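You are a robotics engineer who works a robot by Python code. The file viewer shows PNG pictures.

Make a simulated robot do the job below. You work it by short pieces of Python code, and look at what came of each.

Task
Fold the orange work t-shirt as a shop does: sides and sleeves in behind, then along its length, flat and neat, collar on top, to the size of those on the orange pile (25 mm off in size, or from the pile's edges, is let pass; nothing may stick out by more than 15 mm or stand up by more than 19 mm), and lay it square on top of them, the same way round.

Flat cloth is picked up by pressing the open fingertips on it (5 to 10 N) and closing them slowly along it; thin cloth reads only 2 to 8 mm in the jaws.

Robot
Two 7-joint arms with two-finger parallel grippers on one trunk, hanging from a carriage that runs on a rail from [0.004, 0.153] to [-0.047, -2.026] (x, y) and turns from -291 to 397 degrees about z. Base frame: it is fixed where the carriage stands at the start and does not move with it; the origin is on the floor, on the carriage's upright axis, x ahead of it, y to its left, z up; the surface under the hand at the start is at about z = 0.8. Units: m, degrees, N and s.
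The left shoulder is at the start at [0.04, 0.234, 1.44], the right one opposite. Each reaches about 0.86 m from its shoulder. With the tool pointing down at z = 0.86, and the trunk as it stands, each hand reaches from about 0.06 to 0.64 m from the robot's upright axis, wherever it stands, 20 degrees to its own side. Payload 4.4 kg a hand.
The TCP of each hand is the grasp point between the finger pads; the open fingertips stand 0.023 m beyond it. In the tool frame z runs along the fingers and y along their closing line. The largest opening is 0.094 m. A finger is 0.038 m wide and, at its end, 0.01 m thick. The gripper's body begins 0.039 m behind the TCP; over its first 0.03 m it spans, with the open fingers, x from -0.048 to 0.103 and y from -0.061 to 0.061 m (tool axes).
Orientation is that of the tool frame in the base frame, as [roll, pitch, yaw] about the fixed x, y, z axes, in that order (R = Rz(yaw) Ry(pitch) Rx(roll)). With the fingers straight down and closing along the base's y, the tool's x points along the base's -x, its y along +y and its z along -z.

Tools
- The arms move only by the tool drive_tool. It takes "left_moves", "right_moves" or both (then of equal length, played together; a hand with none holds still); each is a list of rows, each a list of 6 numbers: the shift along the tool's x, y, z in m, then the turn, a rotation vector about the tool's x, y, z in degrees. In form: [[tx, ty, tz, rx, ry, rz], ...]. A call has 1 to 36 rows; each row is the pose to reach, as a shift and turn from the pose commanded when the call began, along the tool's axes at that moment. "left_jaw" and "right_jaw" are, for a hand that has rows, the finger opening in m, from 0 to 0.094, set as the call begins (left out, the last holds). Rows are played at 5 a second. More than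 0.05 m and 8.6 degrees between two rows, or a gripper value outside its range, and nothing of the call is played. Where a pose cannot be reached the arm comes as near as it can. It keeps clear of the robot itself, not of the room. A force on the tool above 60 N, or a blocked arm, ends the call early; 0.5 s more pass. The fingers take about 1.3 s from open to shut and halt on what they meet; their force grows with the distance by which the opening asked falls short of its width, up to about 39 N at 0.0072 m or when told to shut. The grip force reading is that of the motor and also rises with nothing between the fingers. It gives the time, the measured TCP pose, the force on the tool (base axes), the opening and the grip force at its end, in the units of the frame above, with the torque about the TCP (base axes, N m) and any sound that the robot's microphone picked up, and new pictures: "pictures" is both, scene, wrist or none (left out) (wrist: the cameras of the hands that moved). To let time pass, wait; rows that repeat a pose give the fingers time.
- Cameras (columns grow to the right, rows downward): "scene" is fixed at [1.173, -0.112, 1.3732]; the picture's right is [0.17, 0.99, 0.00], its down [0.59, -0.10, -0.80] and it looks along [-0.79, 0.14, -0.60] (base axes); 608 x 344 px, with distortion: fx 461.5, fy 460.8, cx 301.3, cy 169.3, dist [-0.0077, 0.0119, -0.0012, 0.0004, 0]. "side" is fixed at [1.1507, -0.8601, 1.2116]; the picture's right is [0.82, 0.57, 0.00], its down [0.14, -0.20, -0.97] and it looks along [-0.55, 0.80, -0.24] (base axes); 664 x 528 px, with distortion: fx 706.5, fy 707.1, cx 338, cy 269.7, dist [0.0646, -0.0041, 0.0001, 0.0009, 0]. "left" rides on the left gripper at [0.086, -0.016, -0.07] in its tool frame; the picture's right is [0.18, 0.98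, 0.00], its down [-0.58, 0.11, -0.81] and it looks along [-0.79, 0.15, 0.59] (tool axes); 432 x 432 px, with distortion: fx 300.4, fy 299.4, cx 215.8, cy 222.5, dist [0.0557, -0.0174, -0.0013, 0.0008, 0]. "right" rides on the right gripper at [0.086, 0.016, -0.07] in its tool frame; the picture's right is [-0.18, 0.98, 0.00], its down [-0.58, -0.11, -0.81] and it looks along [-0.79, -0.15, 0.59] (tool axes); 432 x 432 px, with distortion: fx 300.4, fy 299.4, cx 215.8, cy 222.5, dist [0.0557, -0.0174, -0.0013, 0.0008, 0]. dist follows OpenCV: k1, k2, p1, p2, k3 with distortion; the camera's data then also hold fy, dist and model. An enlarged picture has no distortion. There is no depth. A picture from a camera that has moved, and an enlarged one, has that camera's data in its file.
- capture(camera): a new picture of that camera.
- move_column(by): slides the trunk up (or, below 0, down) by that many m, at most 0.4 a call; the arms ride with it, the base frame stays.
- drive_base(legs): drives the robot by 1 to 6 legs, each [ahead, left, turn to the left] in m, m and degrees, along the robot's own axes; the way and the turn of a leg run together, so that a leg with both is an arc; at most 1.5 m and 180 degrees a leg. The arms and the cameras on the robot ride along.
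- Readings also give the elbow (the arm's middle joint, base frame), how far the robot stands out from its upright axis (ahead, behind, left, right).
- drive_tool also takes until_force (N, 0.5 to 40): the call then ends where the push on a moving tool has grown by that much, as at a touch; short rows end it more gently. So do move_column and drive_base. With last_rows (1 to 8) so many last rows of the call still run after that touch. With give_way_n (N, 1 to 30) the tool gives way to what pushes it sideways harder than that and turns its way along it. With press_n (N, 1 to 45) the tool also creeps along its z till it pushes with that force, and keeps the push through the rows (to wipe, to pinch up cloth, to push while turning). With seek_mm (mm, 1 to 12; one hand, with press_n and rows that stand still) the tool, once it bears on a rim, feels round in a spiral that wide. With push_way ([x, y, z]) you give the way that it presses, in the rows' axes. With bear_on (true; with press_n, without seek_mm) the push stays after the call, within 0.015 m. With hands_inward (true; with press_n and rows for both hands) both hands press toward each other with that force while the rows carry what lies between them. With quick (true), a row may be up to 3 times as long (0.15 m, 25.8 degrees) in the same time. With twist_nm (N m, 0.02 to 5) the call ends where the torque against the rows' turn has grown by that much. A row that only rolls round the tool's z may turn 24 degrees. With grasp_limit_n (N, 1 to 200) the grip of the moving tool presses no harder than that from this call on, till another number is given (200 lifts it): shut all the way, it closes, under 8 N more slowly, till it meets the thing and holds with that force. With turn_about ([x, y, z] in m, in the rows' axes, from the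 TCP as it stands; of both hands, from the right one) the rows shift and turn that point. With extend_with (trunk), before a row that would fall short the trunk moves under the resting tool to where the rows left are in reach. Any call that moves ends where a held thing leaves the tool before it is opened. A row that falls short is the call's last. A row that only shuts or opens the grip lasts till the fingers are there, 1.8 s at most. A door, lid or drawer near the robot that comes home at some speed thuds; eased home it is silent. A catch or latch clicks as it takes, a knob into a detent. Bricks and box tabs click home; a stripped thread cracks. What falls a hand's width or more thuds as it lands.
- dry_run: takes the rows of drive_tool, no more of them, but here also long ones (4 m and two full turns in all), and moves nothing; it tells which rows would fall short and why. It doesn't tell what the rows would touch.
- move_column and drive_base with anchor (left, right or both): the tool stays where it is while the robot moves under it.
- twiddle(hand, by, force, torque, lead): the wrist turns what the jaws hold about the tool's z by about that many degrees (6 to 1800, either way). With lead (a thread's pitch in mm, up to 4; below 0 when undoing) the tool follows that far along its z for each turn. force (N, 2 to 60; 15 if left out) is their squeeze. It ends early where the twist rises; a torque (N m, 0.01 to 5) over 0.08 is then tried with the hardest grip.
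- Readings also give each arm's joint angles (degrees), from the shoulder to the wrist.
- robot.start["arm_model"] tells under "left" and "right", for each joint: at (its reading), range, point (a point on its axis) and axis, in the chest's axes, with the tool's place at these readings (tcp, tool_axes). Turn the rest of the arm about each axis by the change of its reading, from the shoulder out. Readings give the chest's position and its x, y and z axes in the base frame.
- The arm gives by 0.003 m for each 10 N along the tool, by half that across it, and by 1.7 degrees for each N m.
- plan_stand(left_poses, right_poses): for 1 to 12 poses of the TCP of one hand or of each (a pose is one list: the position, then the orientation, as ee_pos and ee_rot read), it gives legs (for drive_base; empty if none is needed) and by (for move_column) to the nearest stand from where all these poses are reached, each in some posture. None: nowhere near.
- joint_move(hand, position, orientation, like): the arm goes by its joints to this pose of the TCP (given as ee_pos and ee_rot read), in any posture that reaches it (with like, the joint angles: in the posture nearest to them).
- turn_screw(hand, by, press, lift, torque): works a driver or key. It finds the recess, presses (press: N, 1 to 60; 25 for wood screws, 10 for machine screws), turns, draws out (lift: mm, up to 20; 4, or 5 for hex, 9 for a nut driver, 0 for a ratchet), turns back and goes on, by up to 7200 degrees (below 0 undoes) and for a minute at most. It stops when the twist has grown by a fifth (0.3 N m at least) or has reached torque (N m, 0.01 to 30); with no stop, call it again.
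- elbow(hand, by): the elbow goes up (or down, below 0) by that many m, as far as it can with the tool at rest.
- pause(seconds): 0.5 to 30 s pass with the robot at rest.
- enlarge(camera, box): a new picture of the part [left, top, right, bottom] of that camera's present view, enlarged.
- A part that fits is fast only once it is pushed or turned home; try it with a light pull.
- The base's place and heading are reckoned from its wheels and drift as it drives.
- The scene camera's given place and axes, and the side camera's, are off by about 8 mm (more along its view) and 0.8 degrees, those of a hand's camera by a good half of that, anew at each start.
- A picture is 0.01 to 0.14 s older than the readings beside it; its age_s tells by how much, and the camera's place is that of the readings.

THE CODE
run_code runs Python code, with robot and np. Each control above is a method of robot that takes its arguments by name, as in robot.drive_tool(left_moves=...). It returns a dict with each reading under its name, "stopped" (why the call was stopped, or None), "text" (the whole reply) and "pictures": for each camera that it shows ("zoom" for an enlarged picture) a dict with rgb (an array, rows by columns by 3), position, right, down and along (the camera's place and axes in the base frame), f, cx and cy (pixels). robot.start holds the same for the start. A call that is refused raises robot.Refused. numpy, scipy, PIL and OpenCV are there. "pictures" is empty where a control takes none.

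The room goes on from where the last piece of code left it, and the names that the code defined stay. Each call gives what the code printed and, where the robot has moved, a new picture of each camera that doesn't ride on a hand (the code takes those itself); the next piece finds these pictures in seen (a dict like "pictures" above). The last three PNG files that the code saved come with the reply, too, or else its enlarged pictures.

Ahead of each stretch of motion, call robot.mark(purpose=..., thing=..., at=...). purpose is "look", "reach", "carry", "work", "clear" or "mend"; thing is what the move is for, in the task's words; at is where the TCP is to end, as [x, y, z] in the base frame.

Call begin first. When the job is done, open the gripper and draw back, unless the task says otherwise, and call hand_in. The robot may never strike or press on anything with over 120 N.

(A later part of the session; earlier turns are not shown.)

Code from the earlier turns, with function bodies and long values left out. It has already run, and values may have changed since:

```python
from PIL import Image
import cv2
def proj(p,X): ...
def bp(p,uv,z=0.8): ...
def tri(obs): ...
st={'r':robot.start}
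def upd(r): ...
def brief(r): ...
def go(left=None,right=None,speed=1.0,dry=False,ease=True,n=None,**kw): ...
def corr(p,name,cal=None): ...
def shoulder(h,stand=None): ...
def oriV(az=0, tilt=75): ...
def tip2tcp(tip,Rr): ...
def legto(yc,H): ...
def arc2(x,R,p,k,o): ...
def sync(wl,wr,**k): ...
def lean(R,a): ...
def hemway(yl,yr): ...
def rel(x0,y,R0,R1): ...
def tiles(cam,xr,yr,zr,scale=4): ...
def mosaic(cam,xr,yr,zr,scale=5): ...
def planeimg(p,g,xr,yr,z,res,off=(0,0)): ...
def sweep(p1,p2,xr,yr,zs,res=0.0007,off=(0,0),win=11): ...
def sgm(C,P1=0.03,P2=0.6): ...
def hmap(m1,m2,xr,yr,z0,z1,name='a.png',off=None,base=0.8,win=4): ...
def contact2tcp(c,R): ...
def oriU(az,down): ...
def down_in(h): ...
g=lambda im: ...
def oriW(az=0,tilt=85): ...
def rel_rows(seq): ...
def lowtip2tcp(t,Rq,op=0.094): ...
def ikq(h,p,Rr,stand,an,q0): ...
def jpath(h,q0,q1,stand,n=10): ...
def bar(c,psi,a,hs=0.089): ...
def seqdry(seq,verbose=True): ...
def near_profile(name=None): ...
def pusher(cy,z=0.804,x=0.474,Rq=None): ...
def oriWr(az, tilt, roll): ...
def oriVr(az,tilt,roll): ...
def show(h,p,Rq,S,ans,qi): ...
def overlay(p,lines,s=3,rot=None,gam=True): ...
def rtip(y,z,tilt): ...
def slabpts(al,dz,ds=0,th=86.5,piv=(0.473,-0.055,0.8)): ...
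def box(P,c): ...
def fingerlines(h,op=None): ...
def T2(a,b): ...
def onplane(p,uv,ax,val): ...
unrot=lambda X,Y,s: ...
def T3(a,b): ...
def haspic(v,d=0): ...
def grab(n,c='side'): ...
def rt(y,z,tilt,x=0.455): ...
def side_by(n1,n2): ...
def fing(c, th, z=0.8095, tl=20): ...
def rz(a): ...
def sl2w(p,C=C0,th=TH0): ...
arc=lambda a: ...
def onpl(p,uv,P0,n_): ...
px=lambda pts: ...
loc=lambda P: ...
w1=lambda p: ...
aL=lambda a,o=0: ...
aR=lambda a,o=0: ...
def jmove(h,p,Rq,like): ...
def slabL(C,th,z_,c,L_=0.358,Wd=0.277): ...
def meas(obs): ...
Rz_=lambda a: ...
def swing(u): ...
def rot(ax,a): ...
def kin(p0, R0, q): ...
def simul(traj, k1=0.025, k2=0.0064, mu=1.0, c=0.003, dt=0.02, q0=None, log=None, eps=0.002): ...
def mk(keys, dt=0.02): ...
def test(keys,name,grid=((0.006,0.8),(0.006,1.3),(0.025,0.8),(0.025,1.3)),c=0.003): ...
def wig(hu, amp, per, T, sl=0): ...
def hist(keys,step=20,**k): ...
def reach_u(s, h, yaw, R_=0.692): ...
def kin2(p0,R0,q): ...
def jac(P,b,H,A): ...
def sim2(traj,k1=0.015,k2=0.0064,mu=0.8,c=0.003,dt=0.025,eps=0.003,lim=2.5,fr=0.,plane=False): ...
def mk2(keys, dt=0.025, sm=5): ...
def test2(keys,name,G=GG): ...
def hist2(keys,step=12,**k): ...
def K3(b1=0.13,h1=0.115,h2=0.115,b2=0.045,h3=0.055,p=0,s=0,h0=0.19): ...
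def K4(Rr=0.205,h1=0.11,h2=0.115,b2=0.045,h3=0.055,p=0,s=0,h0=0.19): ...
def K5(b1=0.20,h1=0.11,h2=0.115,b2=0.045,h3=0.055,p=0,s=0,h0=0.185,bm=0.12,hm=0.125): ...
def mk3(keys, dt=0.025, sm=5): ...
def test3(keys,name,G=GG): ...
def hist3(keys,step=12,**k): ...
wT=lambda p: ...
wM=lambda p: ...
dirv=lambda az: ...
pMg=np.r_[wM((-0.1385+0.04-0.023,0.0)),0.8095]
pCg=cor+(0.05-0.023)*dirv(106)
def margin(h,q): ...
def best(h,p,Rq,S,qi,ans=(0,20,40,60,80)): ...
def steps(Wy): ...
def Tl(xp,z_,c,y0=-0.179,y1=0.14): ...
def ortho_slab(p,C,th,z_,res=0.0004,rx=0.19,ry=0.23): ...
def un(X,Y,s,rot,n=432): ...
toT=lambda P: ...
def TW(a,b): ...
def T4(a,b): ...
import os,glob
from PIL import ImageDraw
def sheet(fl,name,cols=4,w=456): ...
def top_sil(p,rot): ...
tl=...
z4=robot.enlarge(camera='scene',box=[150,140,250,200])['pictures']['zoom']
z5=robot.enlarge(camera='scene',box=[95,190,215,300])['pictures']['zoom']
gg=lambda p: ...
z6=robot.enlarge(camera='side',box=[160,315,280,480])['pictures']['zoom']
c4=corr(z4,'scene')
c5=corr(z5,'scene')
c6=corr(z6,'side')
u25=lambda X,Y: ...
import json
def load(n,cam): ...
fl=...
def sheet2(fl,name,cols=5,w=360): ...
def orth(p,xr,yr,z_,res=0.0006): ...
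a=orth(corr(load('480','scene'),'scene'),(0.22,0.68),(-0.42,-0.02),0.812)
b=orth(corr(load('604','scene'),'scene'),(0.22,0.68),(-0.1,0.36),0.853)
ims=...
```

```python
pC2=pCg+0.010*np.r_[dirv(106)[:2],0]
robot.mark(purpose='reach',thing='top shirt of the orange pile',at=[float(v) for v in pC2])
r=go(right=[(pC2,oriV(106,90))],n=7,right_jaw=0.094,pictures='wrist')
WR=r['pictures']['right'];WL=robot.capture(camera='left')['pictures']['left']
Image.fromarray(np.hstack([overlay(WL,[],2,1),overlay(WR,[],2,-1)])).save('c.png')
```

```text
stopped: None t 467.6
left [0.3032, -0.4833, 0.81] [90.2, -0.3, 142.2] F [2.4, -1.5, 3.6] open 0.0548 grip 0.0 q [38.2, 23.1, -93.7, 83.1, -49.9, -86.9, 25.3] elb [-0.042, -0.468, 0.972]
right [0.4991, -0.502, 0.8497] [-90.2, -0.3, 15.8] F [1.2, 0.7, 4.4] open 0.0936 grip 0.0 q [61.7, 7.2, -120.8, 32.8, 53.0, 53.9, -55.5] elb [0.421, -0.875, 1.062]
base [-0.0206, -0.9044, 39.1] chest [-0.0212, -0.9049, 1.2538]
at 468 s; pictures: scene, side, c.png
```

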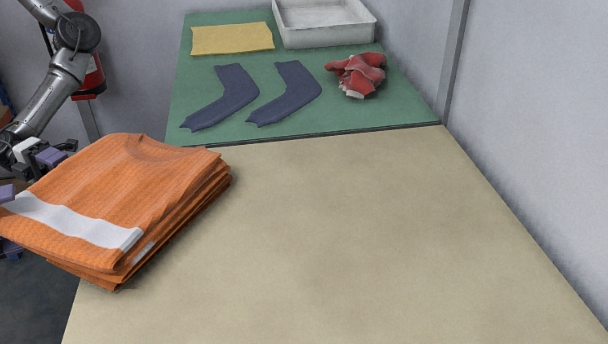

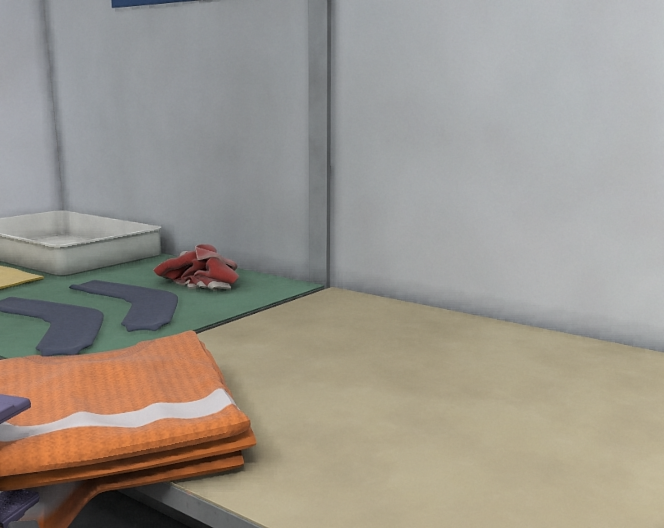

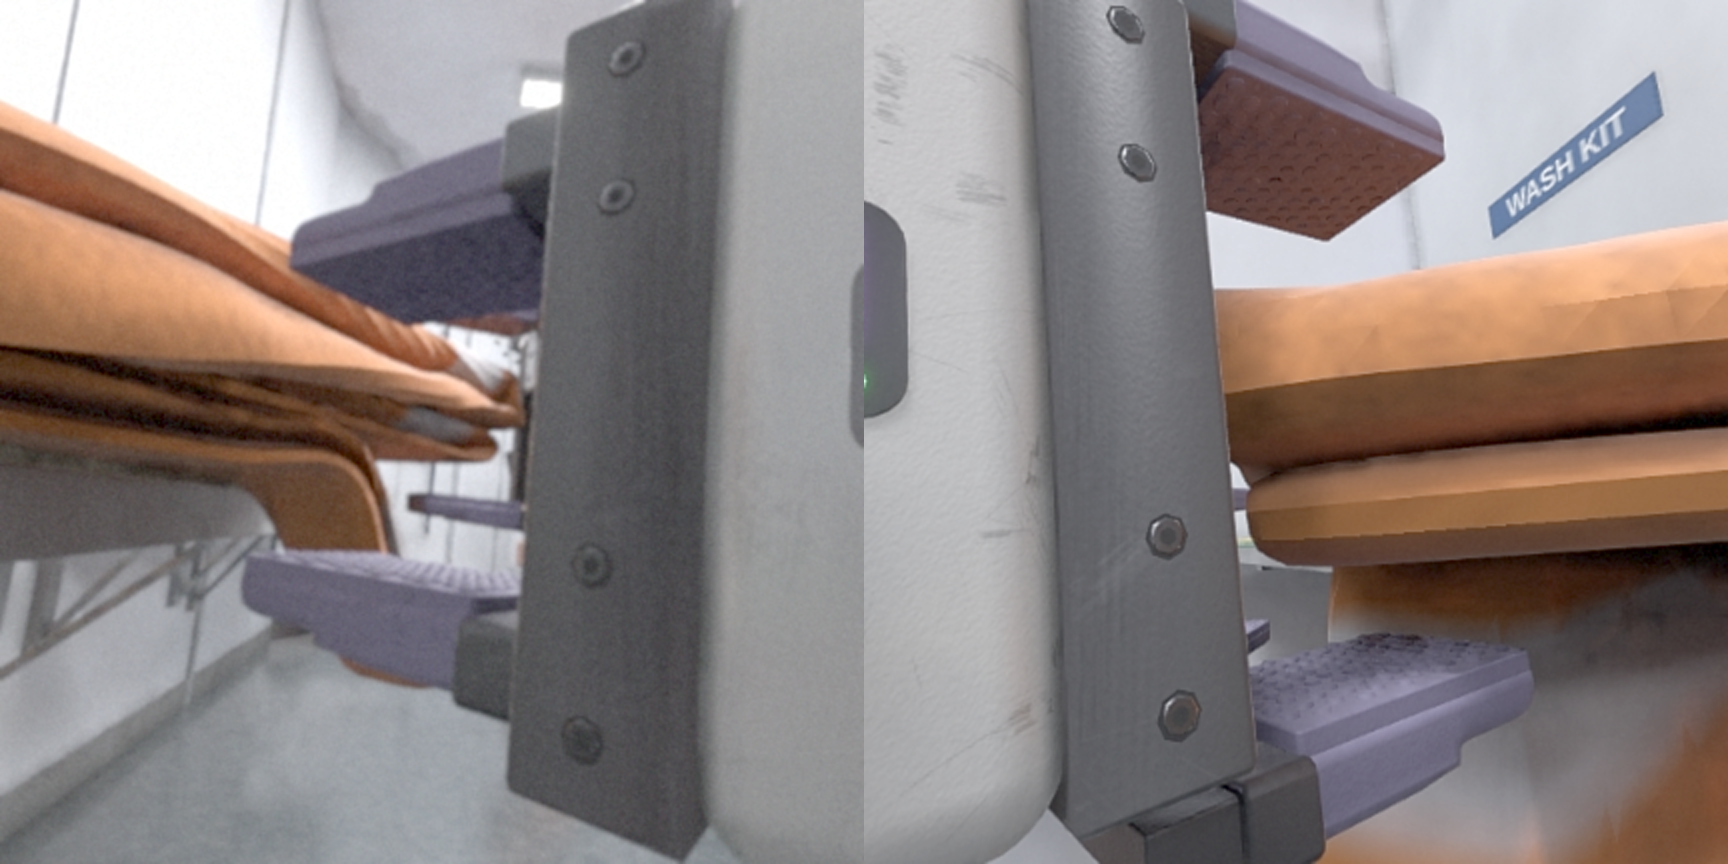

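```python
robot.mark(purpose='work',thing='top shirt of the orange pile',at=[float(v) for v in pC2])
r=upd(robot.drive_tool(right_moves=[[0,0,0,0,0,0]]*2,right_jaw=0.0,grasp_limit_n=200,pictures='wrist'));brief(r);print(r['text'][-600:])
WR=r['pictures']['right'];WL=robot.capture(camera='left')['pictures']['left']
Image.fromarray(np.hstack([overlay(WL,[],2,1),overlay(WR,[],2,-1)])).save('c.png')
```

```text
stopped: None t 472.9
left [0.303, -0.4835, 0.8099] [90.2, -0.3, 142.2] F [2.5, -1.7, 3.8] open 0.0548 grip 0.2 q [38.2, 23.1, -93.7, 83.2, -49.9, -86.9, 25.3] elb [-0.042, -0.468, 0.972]
right [0.4991, -0.5016, 0.8489] [-91.0, -0.4, 15.7] F [0.2, 0.7, 1.1] open 0.0268 grip 38.6 q [62.0, 7.2, -120.9, 33.2, 52.8, 53.1, -55.4] elb [0.422, -0.875, 1.063]
base [-0.0206, -0.9044, 39.1] chest [-0.0214, -0.9051, 1.2538]
.4, 15.7]
right_ft_force: [0.2, 0.7, 1.1]
right_mean force: [0.36, 0.68, 1.68]
right_torque: [-0.85, -0.02, 0.26]
right_opening: 0.0268
right_grasp_force: 38.6
right_joint angles: [62.0, 7.2, -120.9, 33.2, 52.8, 53.1, -55.4]
right_elbow: [0.422, -0.875, 1.063]
right joints allow a turn about the tool's z of: [230.0, -120.0]
trunk travel left (down, up): [-0.391, 0.379]
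robot x, y, heading: [-0.0206, -0.9044, 39.1]
stands out: [0.74, 0.09, 0.42, 0.34]
chest position: [-0.0214, -0.9051, 1.2538]
chest axes: [[0.7779, 0.6284, -0.0002], [-0.6284, 0.7779, 0.0], [0.0001, 0.0002, 1.0]]
stops so far: 1
at 473 s; pictures: scene, side, c.png
```

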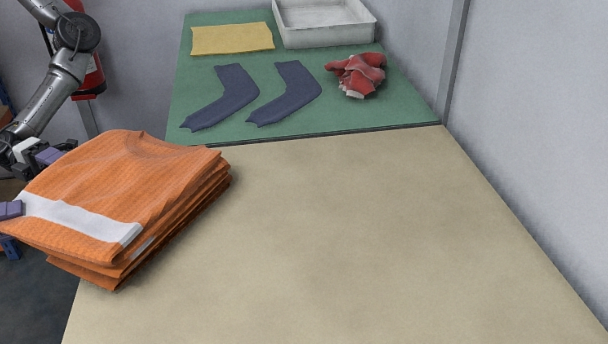

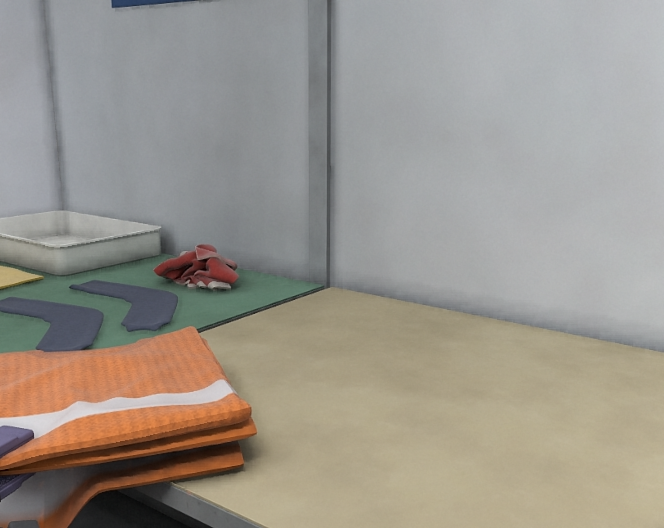

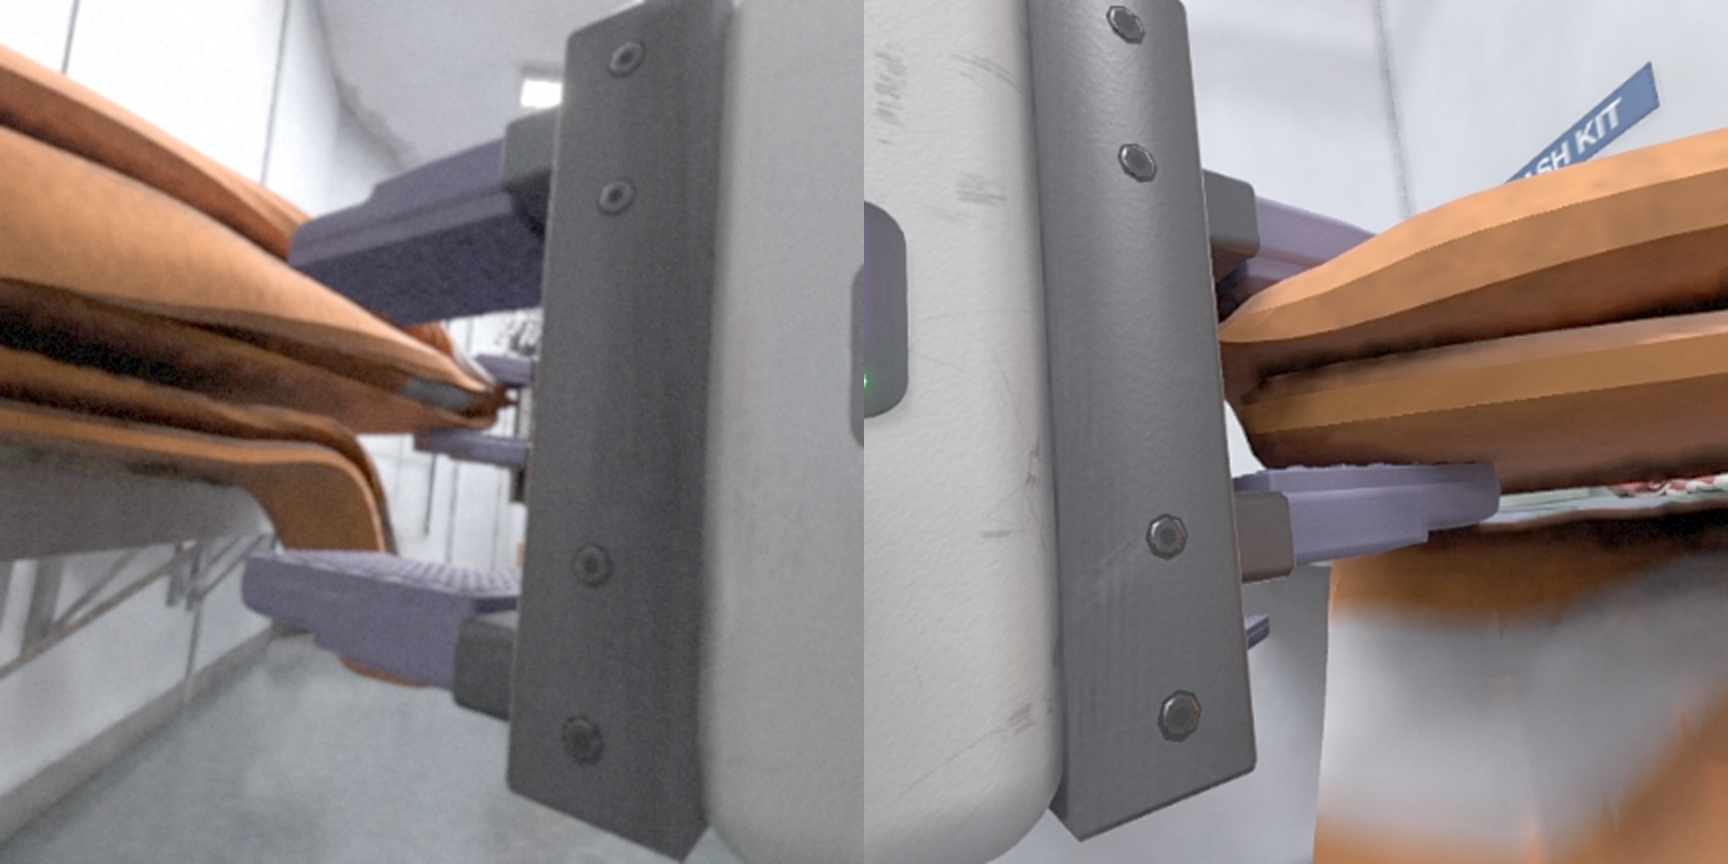

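```python
pC3=pC2+[0,0,0.07]
robot.mark(purpose='carry',thing='top shirt of the orange pile with the folded t-shirt',at=[float(v) for v in pC3])
r=go(right=[(pC3,oriV(106,93))],n=9,pictures='wrist');print(r['right_torque'])
WR=r['pictures']['right'];WL=robot.capture(camera='left')['pictures']['left']
Image.fromarray(np.hstack([overlay(WL,[],2,1),overlay(WR,[],2,-1)])).save('c.png')
```

```text
stopped: None t 475.4
left [0.3034, -0.4832, 0.8095] [89.9, 0.1, 142.2] F [1.9, -1.2, 2.1] open 0.0548 grip 0.1 q [38.1, 23.0, -93.6, 82.9, -50.2, -86.9, 25.9] elb [-0.041, -0.468, 0.972]
right [0.4987, -0.5029, 0.9201] [-86.9, 0.0, 16.0] F [1.5, 0.7, 1.3] open 0.0268 grip 39.1 q [69.7, 15.4, -118.3, 52.7, 57.5, 48.0, -62.3] elb [0.468, -0.905, 1.112]
base [-0.0206, -0.9044, 39.1] chest [-0.0213, -0.9051, 1.2538]
[-0.66, 0.1, 0.32]
at 476 s; pictures: scene, side, c.png
```

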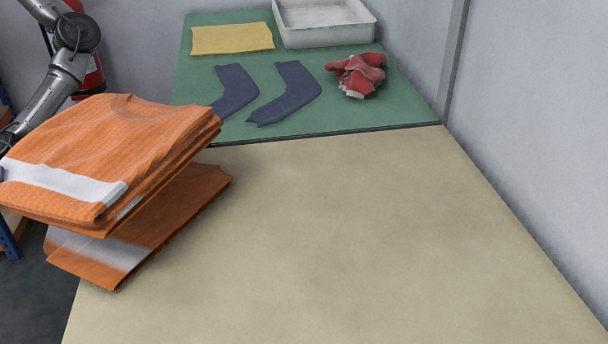

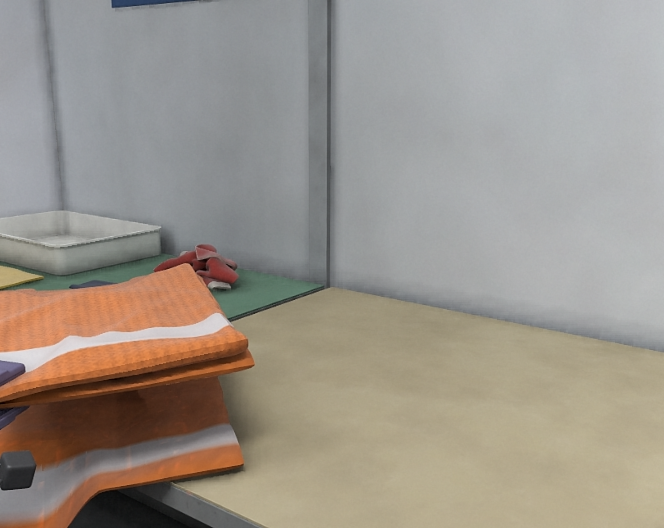

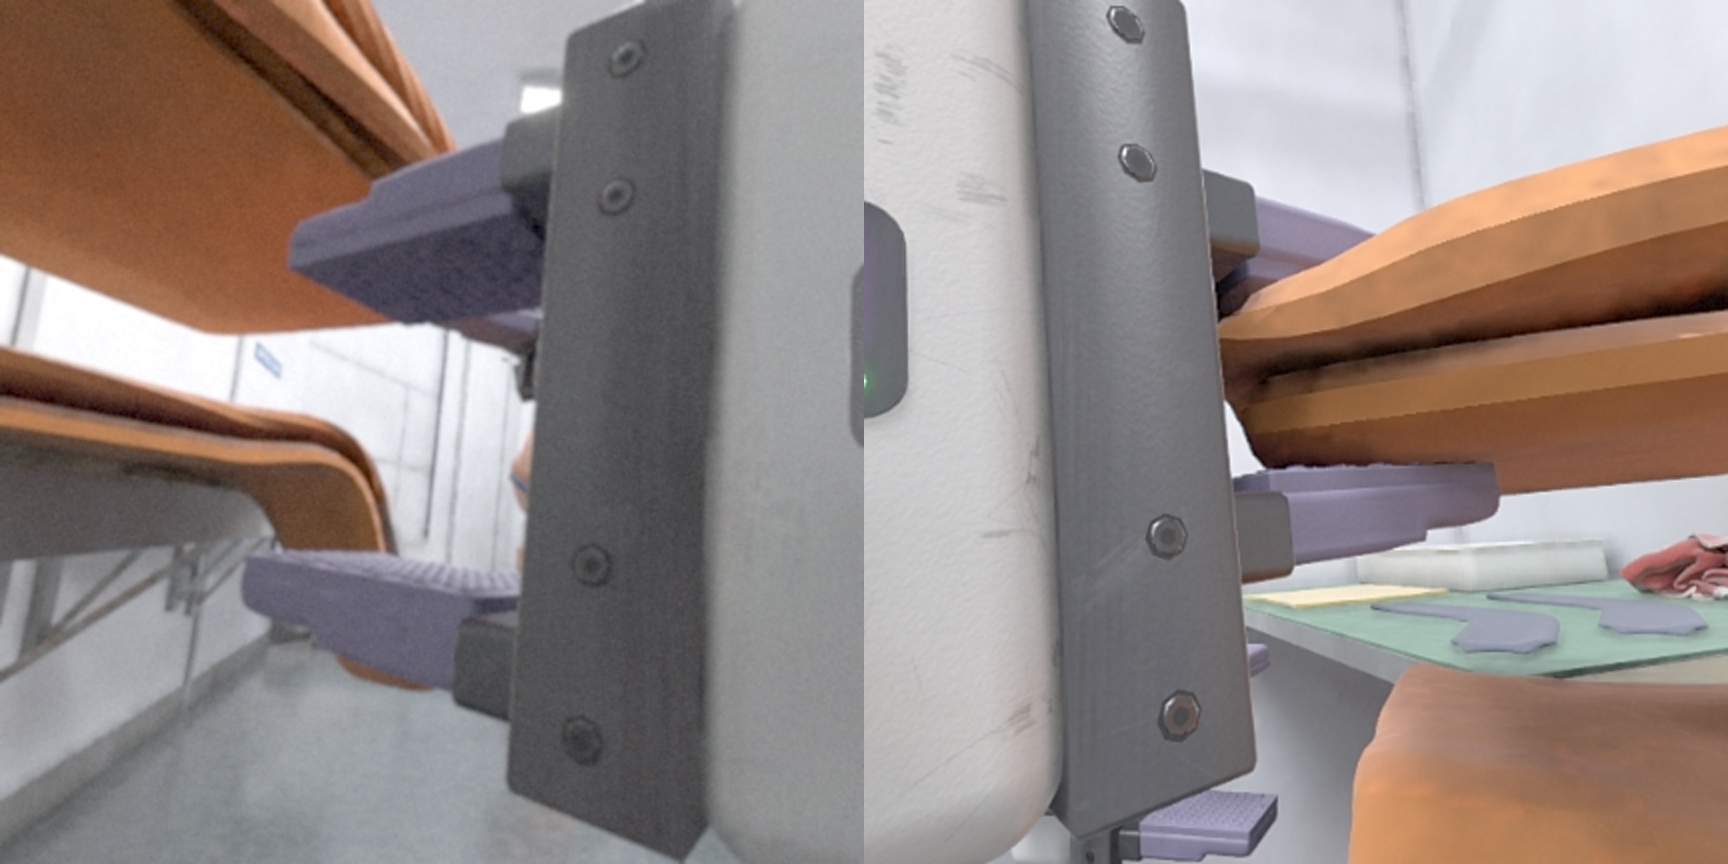

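```python
def gridM(z_,c):
    L=[]
    for x in(-0.1385,-0.046,0.046,0.1385): L.append((np.r_[wM((x,-0.179)),z_],np.r_[wM((x,0.179)),z_],c))
    for y in(-0.179,-0.06,0.06,0.179): L.append((np.r_[wM((-0.1385,y)),z_],np.r_[wM((0.1385,y)),z_],c))
    return L
def flines(p,Rq,op,c=(255,0,255)):
    out=[]
    for s in(-1,1):
        q=[p+Rq.apply([a,s*op/2,b]) for a,b in((-0.019,-0.03),(-0.019,0.023),(0.019,0.023),(0.019,-0.03))]
        out+=[(q[i],q[i+1],c) for i in range(3)]
    return out
L=gridM(0.81,(0,0,255))+flines(pMg,oriW(52,90),0.055)+tl[:1]
Image.fromarray(np.hstack([overlay(corr(WL,'left'),L,2,1),overlay(corr(WR,'right'),L,2,-1)])).save('c.png')
z1=robot.enlarge(camera='scene',box=[0,120,260,310])['pictures']['zoom'];Image.fromarray(overlay(corr(z1,'scene'),gridM(0.815,(0,0,255)),2.5)).save('a.png')
```

```text
at 478 s; pictures: c.png, a.png
```

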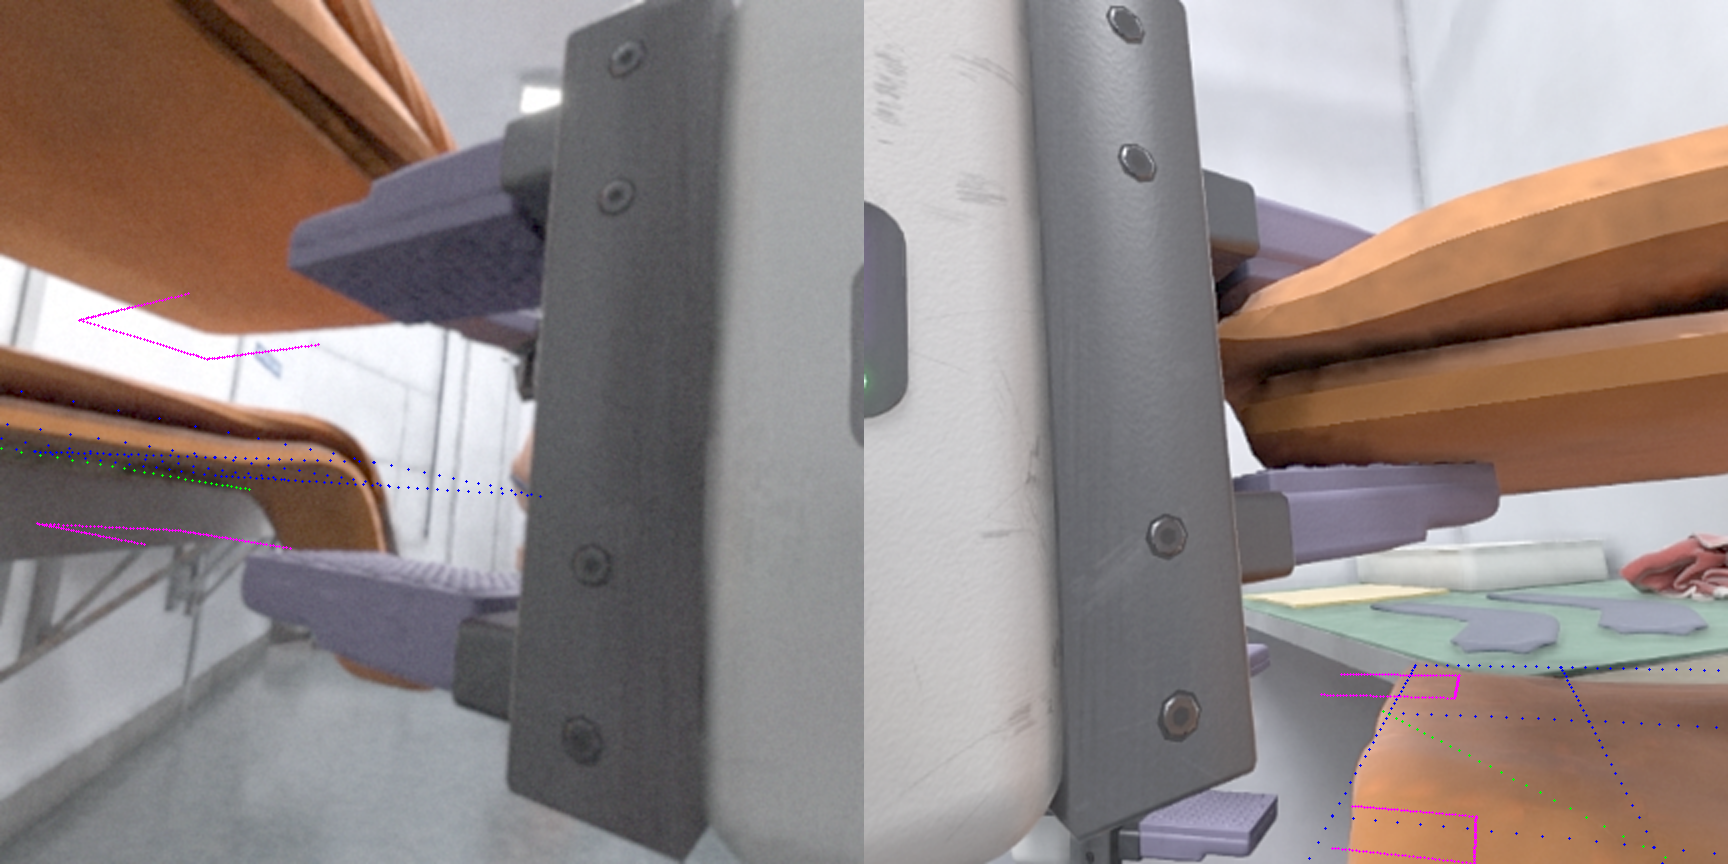

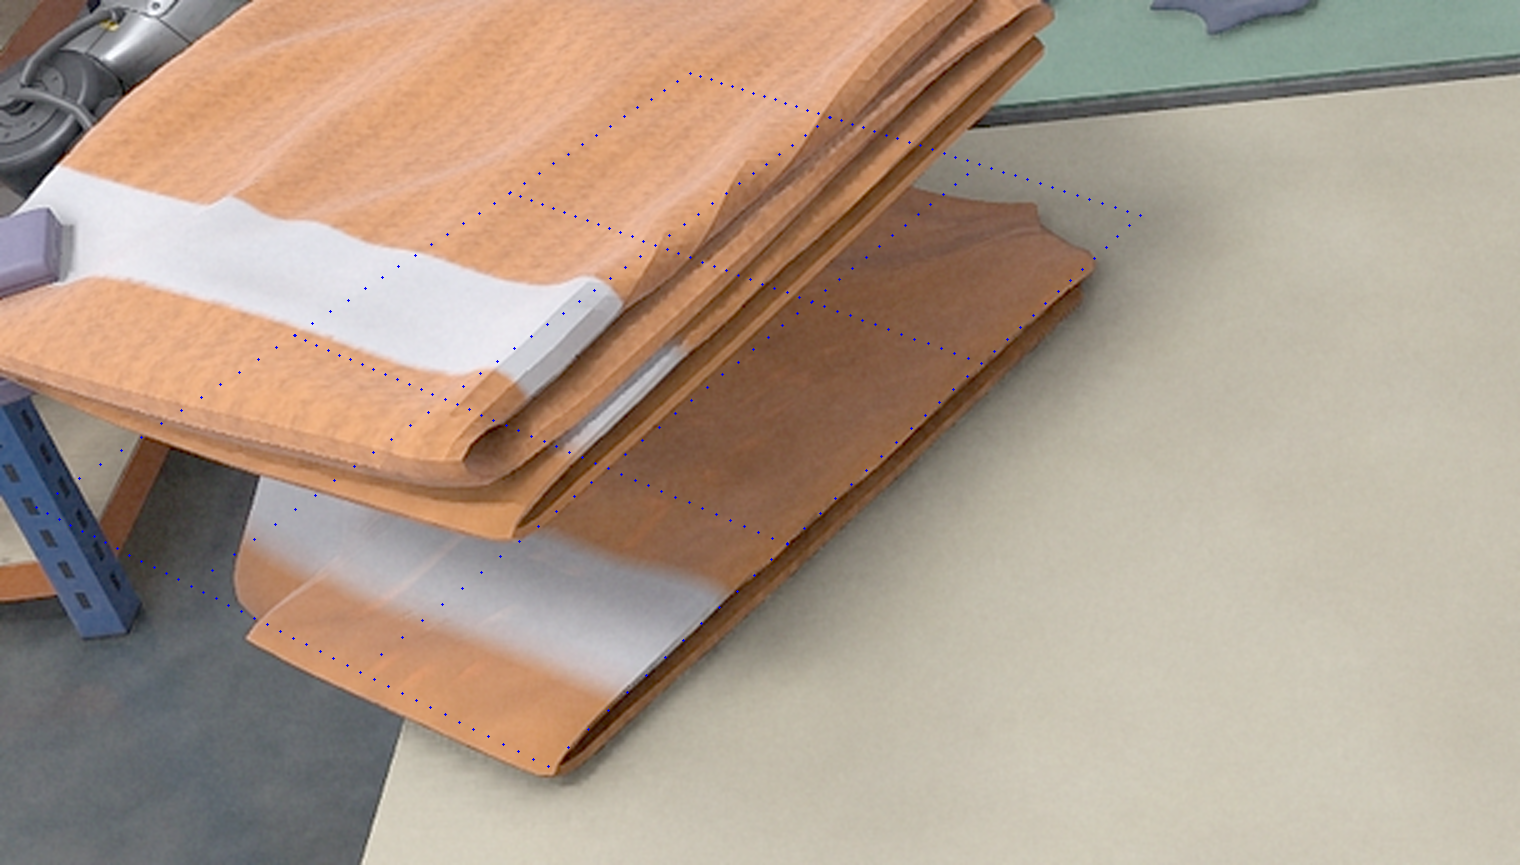

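```python
robot.mark(purpose='reach',thing='second shirt of the orange pile',at=[float(v) for v in pMg])
r=go(left=[(pMg,oriW(52,90))],n=8,left_jaw=0.055,pictures='wrist')
WL=r['pictures']['left'];WR=robot.capture(camera='right')['pictures']['right']
Image.fromarray(np.hstack([overlay(WL,[],2,1),overlay(WR,[],2,-1)])).save('c.png')
```

```text
stopped: None t 479.6
left [0.3558, -0.416, 0.8103] [89.9, 0.1, 141.8] F [1.4, -2.6, 2.2] open 0.0548 grip 0.1 q [43.3, 20.1, -91.9, 69.3, -47.3, -75.8, 30.9] elb [-0.007, -0.465, 0.988]
right [0.4989, -0.5028, 0.9201] [-86.9, 0.0, 16.0] F [1.4, 0.7, 1.4] open 0.0268 grip 39.1 q [70.6, 15.1, -120.4, 52.9, 59.9, 48.8, -63.1] elb [0.468, -0.902, 1.115]
base [-0.0206, -0.9044, 39.1] chest [-0.0213, -0.905, 1.2529]
at 480 s; pictures: scene, side, c.png
```

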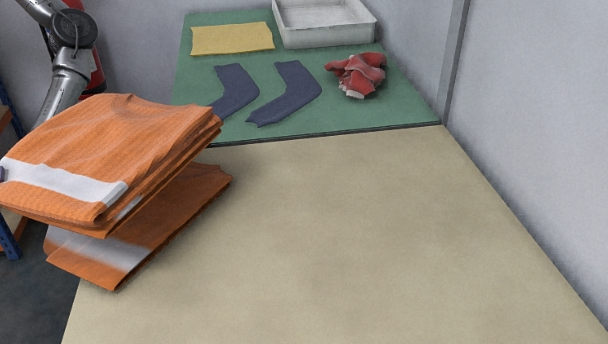

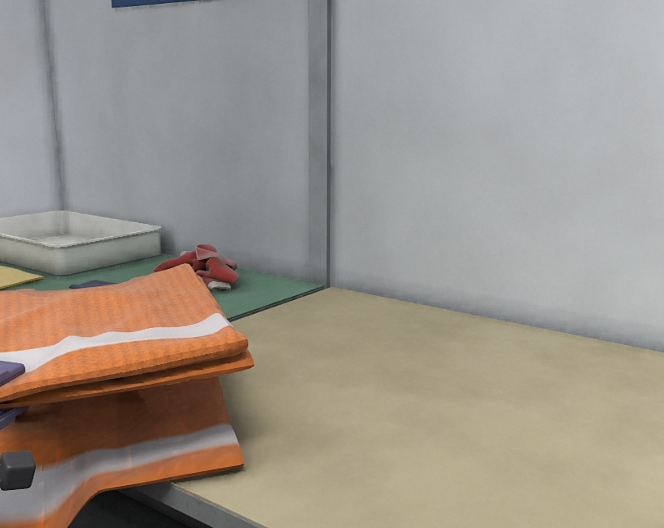

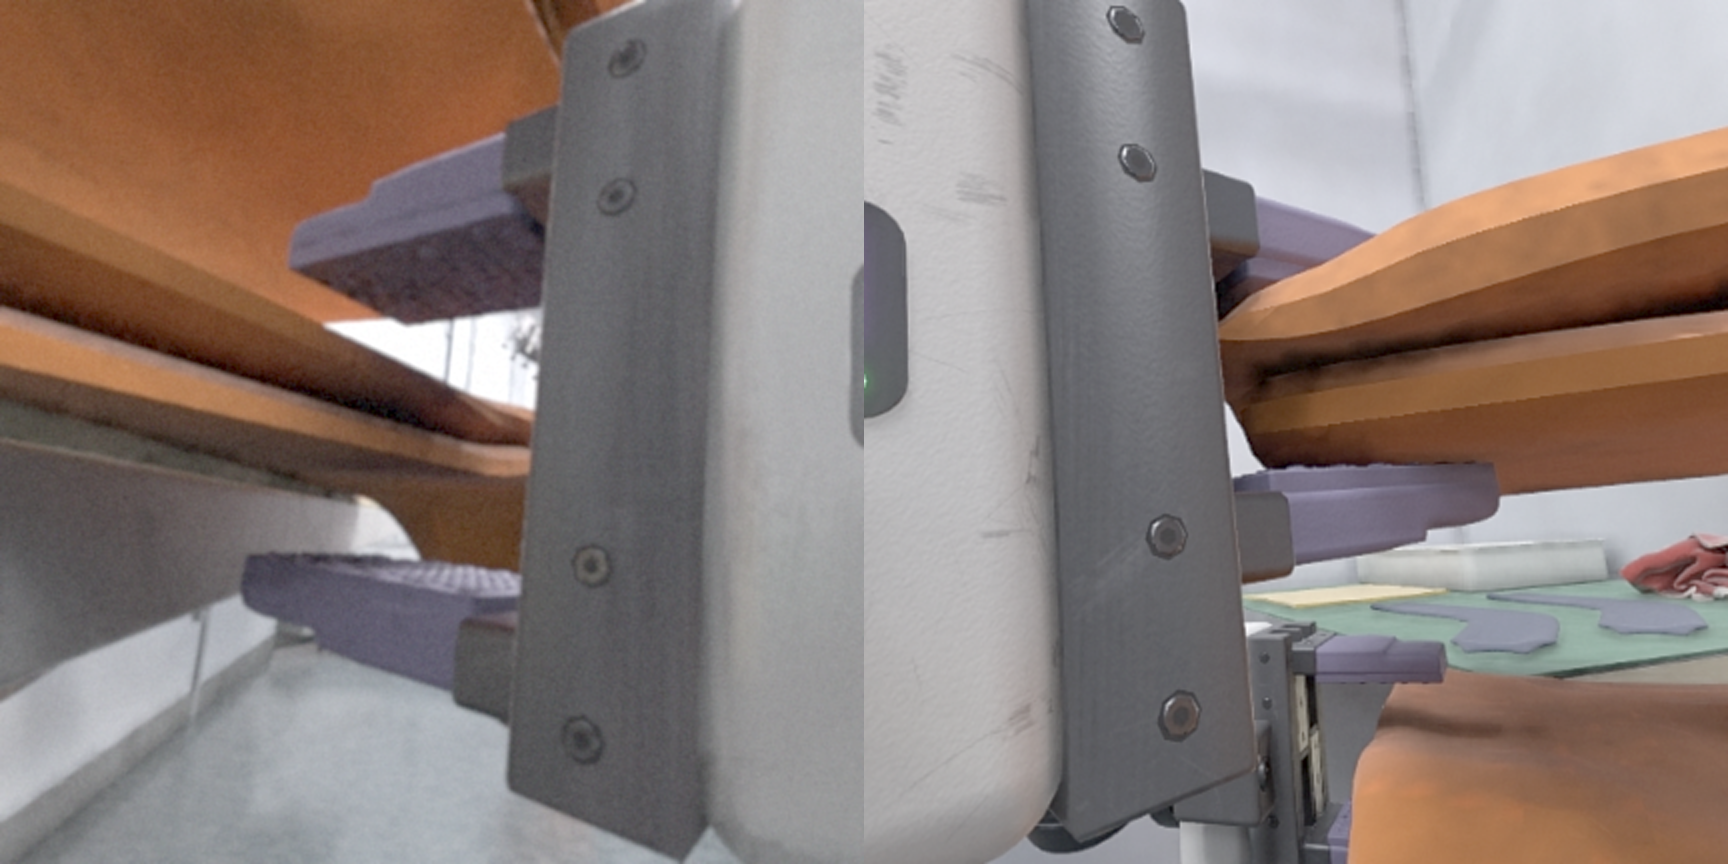

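```python
robot.mark(purpose='work',thing='second shirt of the orange pile',at=[float(v) for v in pMg])
r=upd(robot.drive_tool(left_moves=[[0,0,0,0,0,0]],left_jaw=0.0,grasp_limit_n=200,pictures='wrist'));brief(r)
WL=r['pictures']['left'];WR=robot.capture(camera='right')['pictures']['right']
Image.fromarray(np.hstack([overlay(WL,[],2,1),overlay(WR,[],2,-1)])).save('c.png')
d52=np.r_[dirv(52)[:2],0]
wayM=[(pMg+[0,0,0.004]-0.01*d52,oriW(52,90)),(pMg-0.12*d52+[0,0,0.008],oriW(52,90)),(np.array([0.215,-0.585,0.84]),oriW(35,90))]
go(left=wayM,n=16,dry=True)
```

```text
stopped: None t 481.0
left [0.3561, -0.416, 0.8099] [90.1, -0.2, 141.8] F [1.6, -1.6, 2.8] open 0.0194 grip 38.9 q [43.3, 20.0, -91.8, 69.2, -47.1, -75.7, 30.6] elb [-0.007, -0.465, 0.988]
right [0.4987, -0.5029, 0.92] [-86.9, 0.0, 16.0] F [1.3, 0.6, 1.3] open 0.0268 grip 39.6 q [70.6, 15.1, -120.4, 52.9, 59.9, 48.8, -63.0] elb [0.468, -0.902, 1.115]
base [-0.0206, -0.9044, 39.1] chest [-0.0214, -0.9051, 1.2529]
16 every row is in reach
at 482 s; pictures: scene, side, c.png
```

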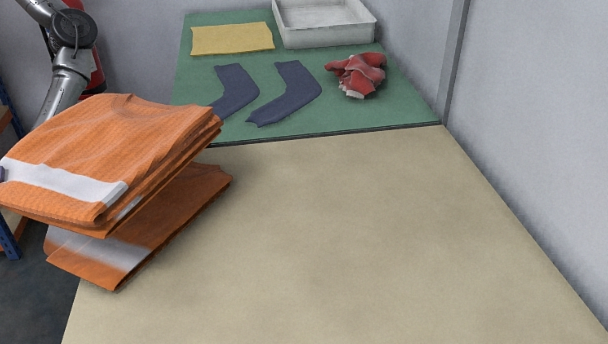

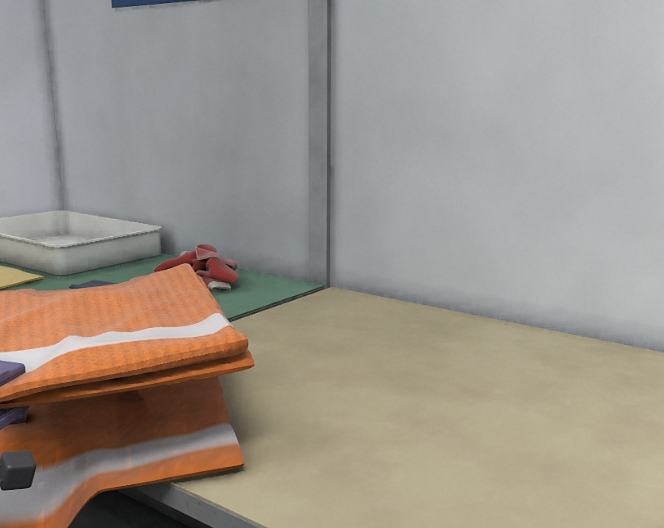

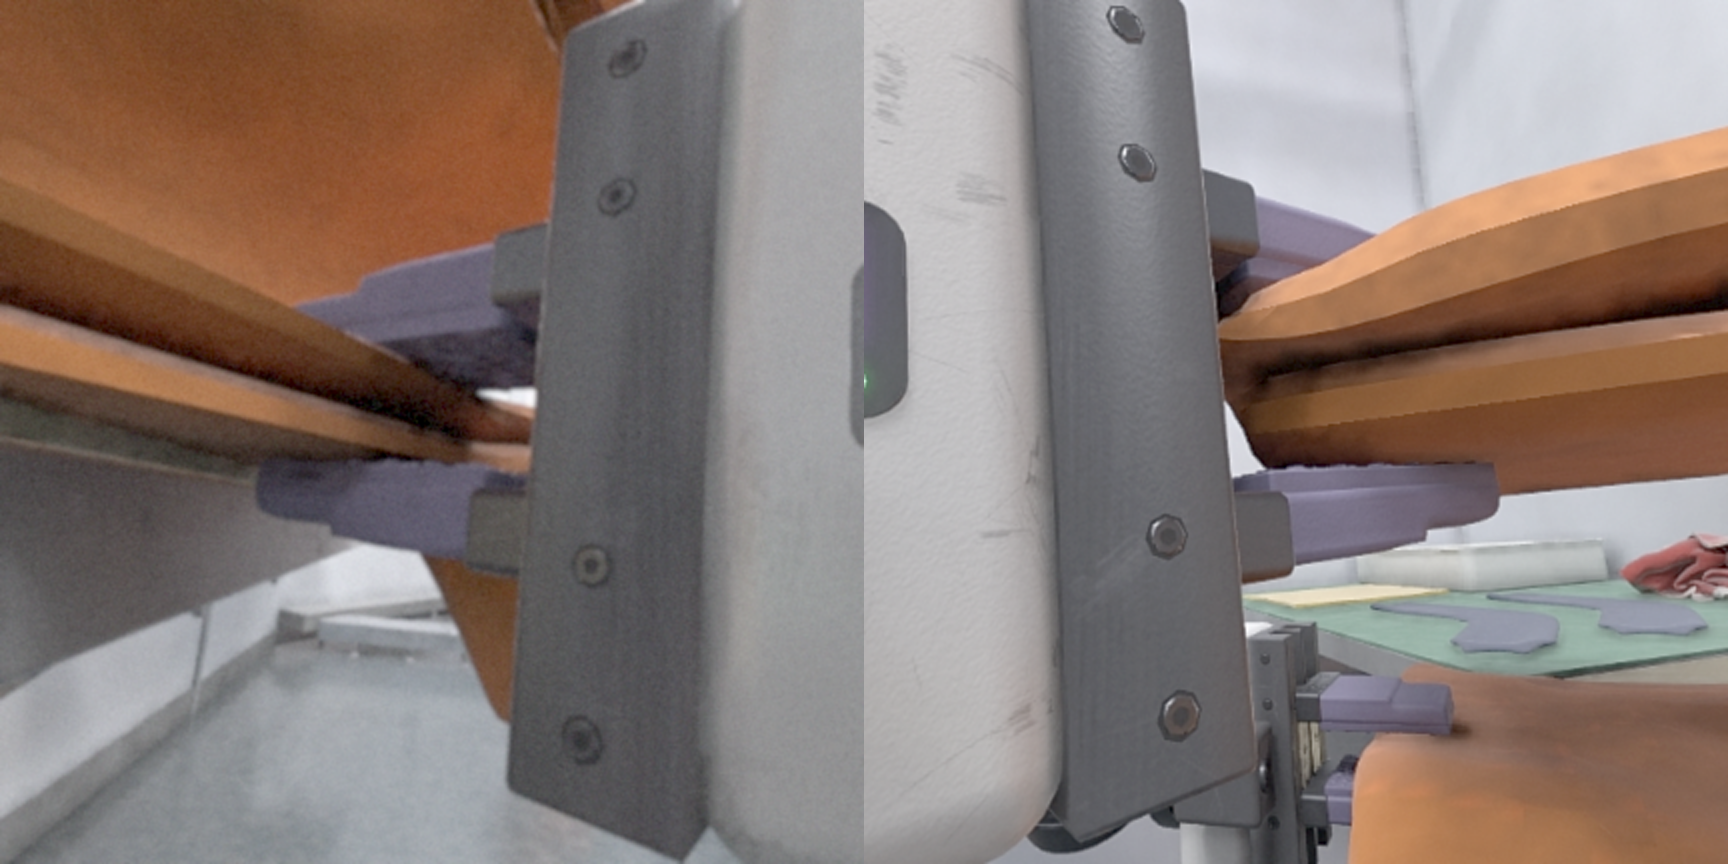

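```python
robot.mark(purpose='carry',thing='second shirt of the orange pile',at=[0.215,-0.585,0.84])
r=go(left=wayM,n=20,pictures='wrist')
WL=r['pictures']['left'];WR=robot.capture(camera='right')['pictures']['right']
Image.fromarray(np.hstack([overlay(WL,[],2,1),overlay(WR,[],2,-1)])).save('c.png');print(r['left_torque'])
```

```text
stopped: None t 487.2
left [0.2144, -0.5853, 0.8399] [90.0, 0.1, 125.2] F [1.5, -0.6, 1.5] open 0.0192 grip 39.2 q [36.0, 32.0, -105.6, 107.0, -61.2, -90.3, 20.3] elb [-0.099, -0.444, 0.978]
right [0.4987, -0.5031, 0.9199] [-86.9, 0.0, 16.0] F [1.0, 0.7, 0.1] open 0.0268 grip 39.3 q [70.5, 15.1, -120.4, 52.8, 59.9, 48.8, -63.0] elb [0.468, -0.902, 1.115]
base [-0.0206, -0.9044, 39.1] chest [-0.0214, -0.9051, 1.253]
[0.27, 0.2, 0.05]
at 487 s; pictures: scene, side, c.png
```

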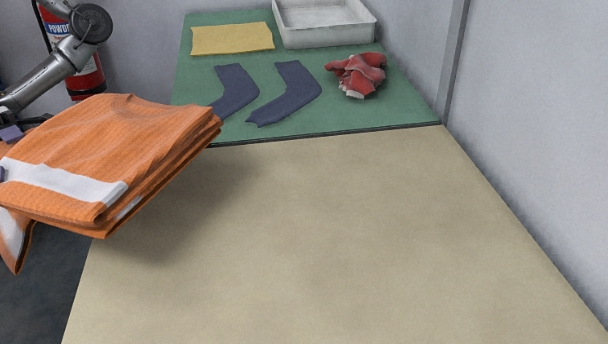

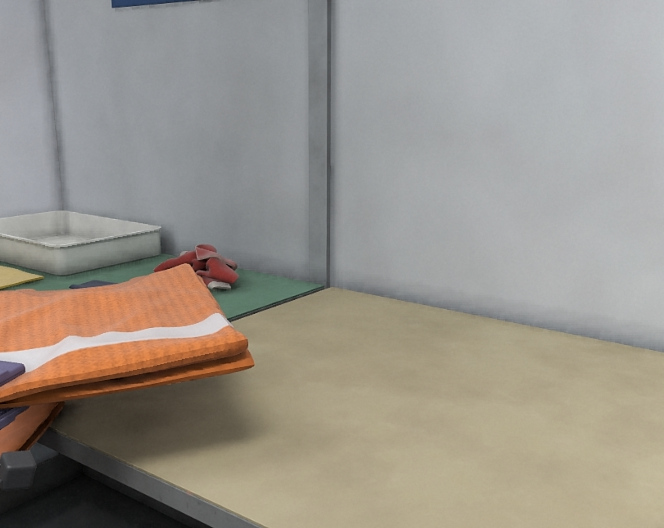

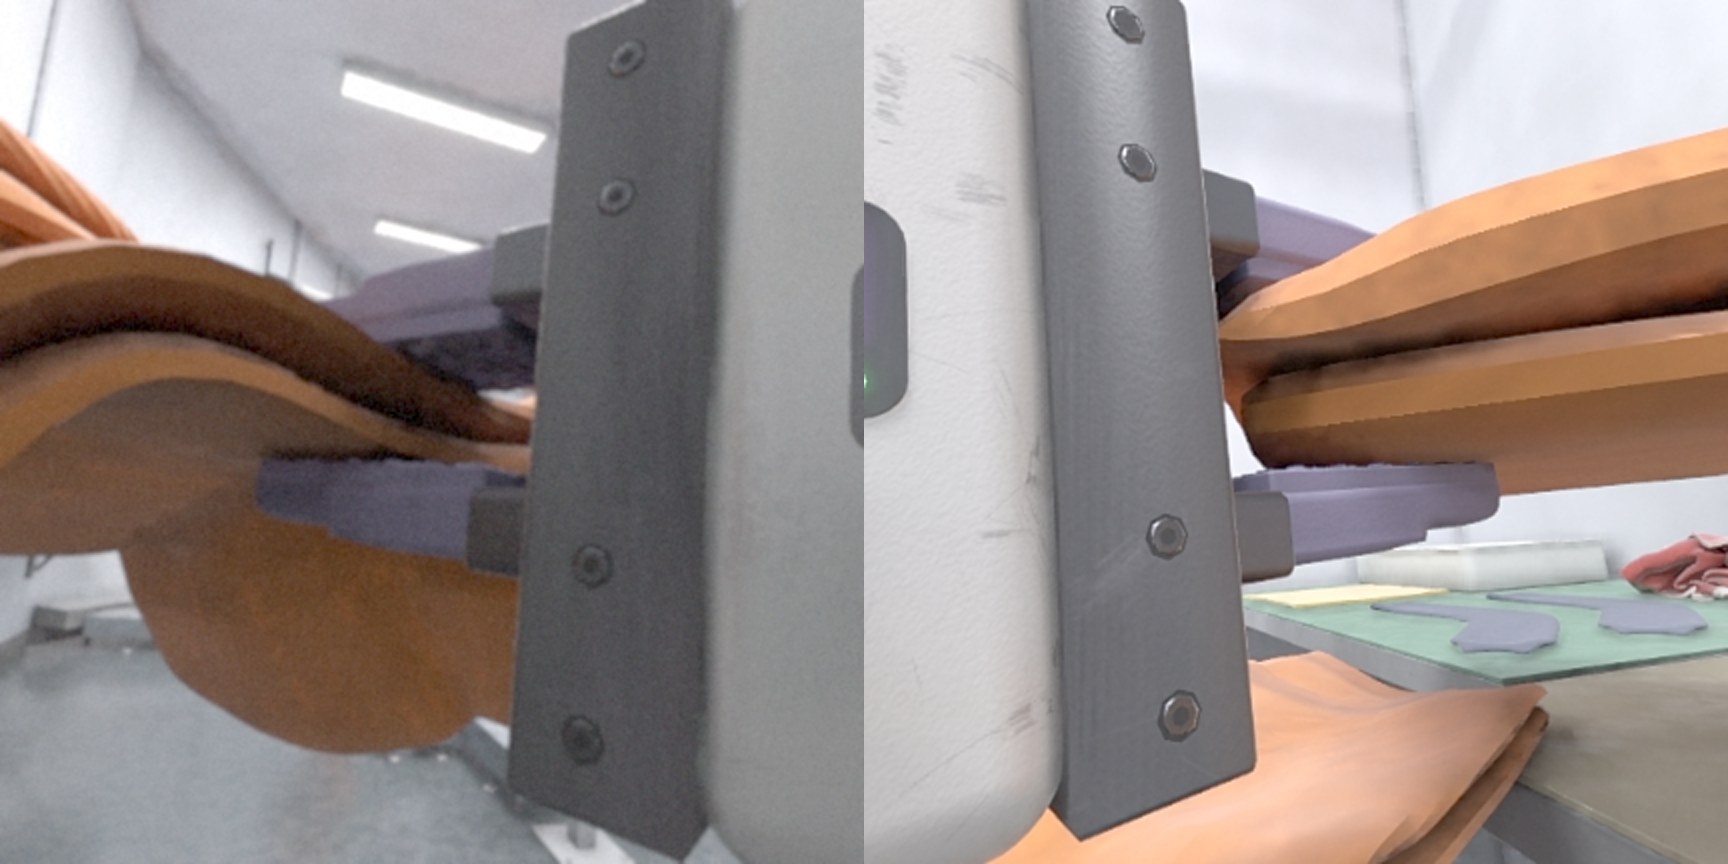

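```python
cR=corr(WR,'right');print(bp(cR,un(1547-864,690,2,-1),0.822),bp(cR,un(1547-864,715,2,-1),0.808))
for tgt,az in(((0.19,-0.67,0.85),30),((0.17,-0.66,0.85),25),((0.20,-0.68,0.85),20)):
    print(tgt,az);go(left=[(np.array(tgt),oriW(az,90))],n=8,dry=True)
print(st['r']['chest position'],shoulder('left',None),shoulder('right',None))
```

```text
[[ 0.343318   -0.33020321  0.822     ]] [[ 0.33401359 -0.3243577   0.808     ]]
(0.19, -0.67, 0.85) 30
8 every row is in reach
(0.17, -0.66, 0.85) 25
8 every row is in reach
(0.2, -0.68, 0.85) 20
8 every row is in reach
[-0.0214, -0.9051, 1.253] [-0.13758009 -0.69762579  1.253     ] [ 0.15701162 -1.06230258  1.253     ]
at 490 s; pictures: scene, side
```

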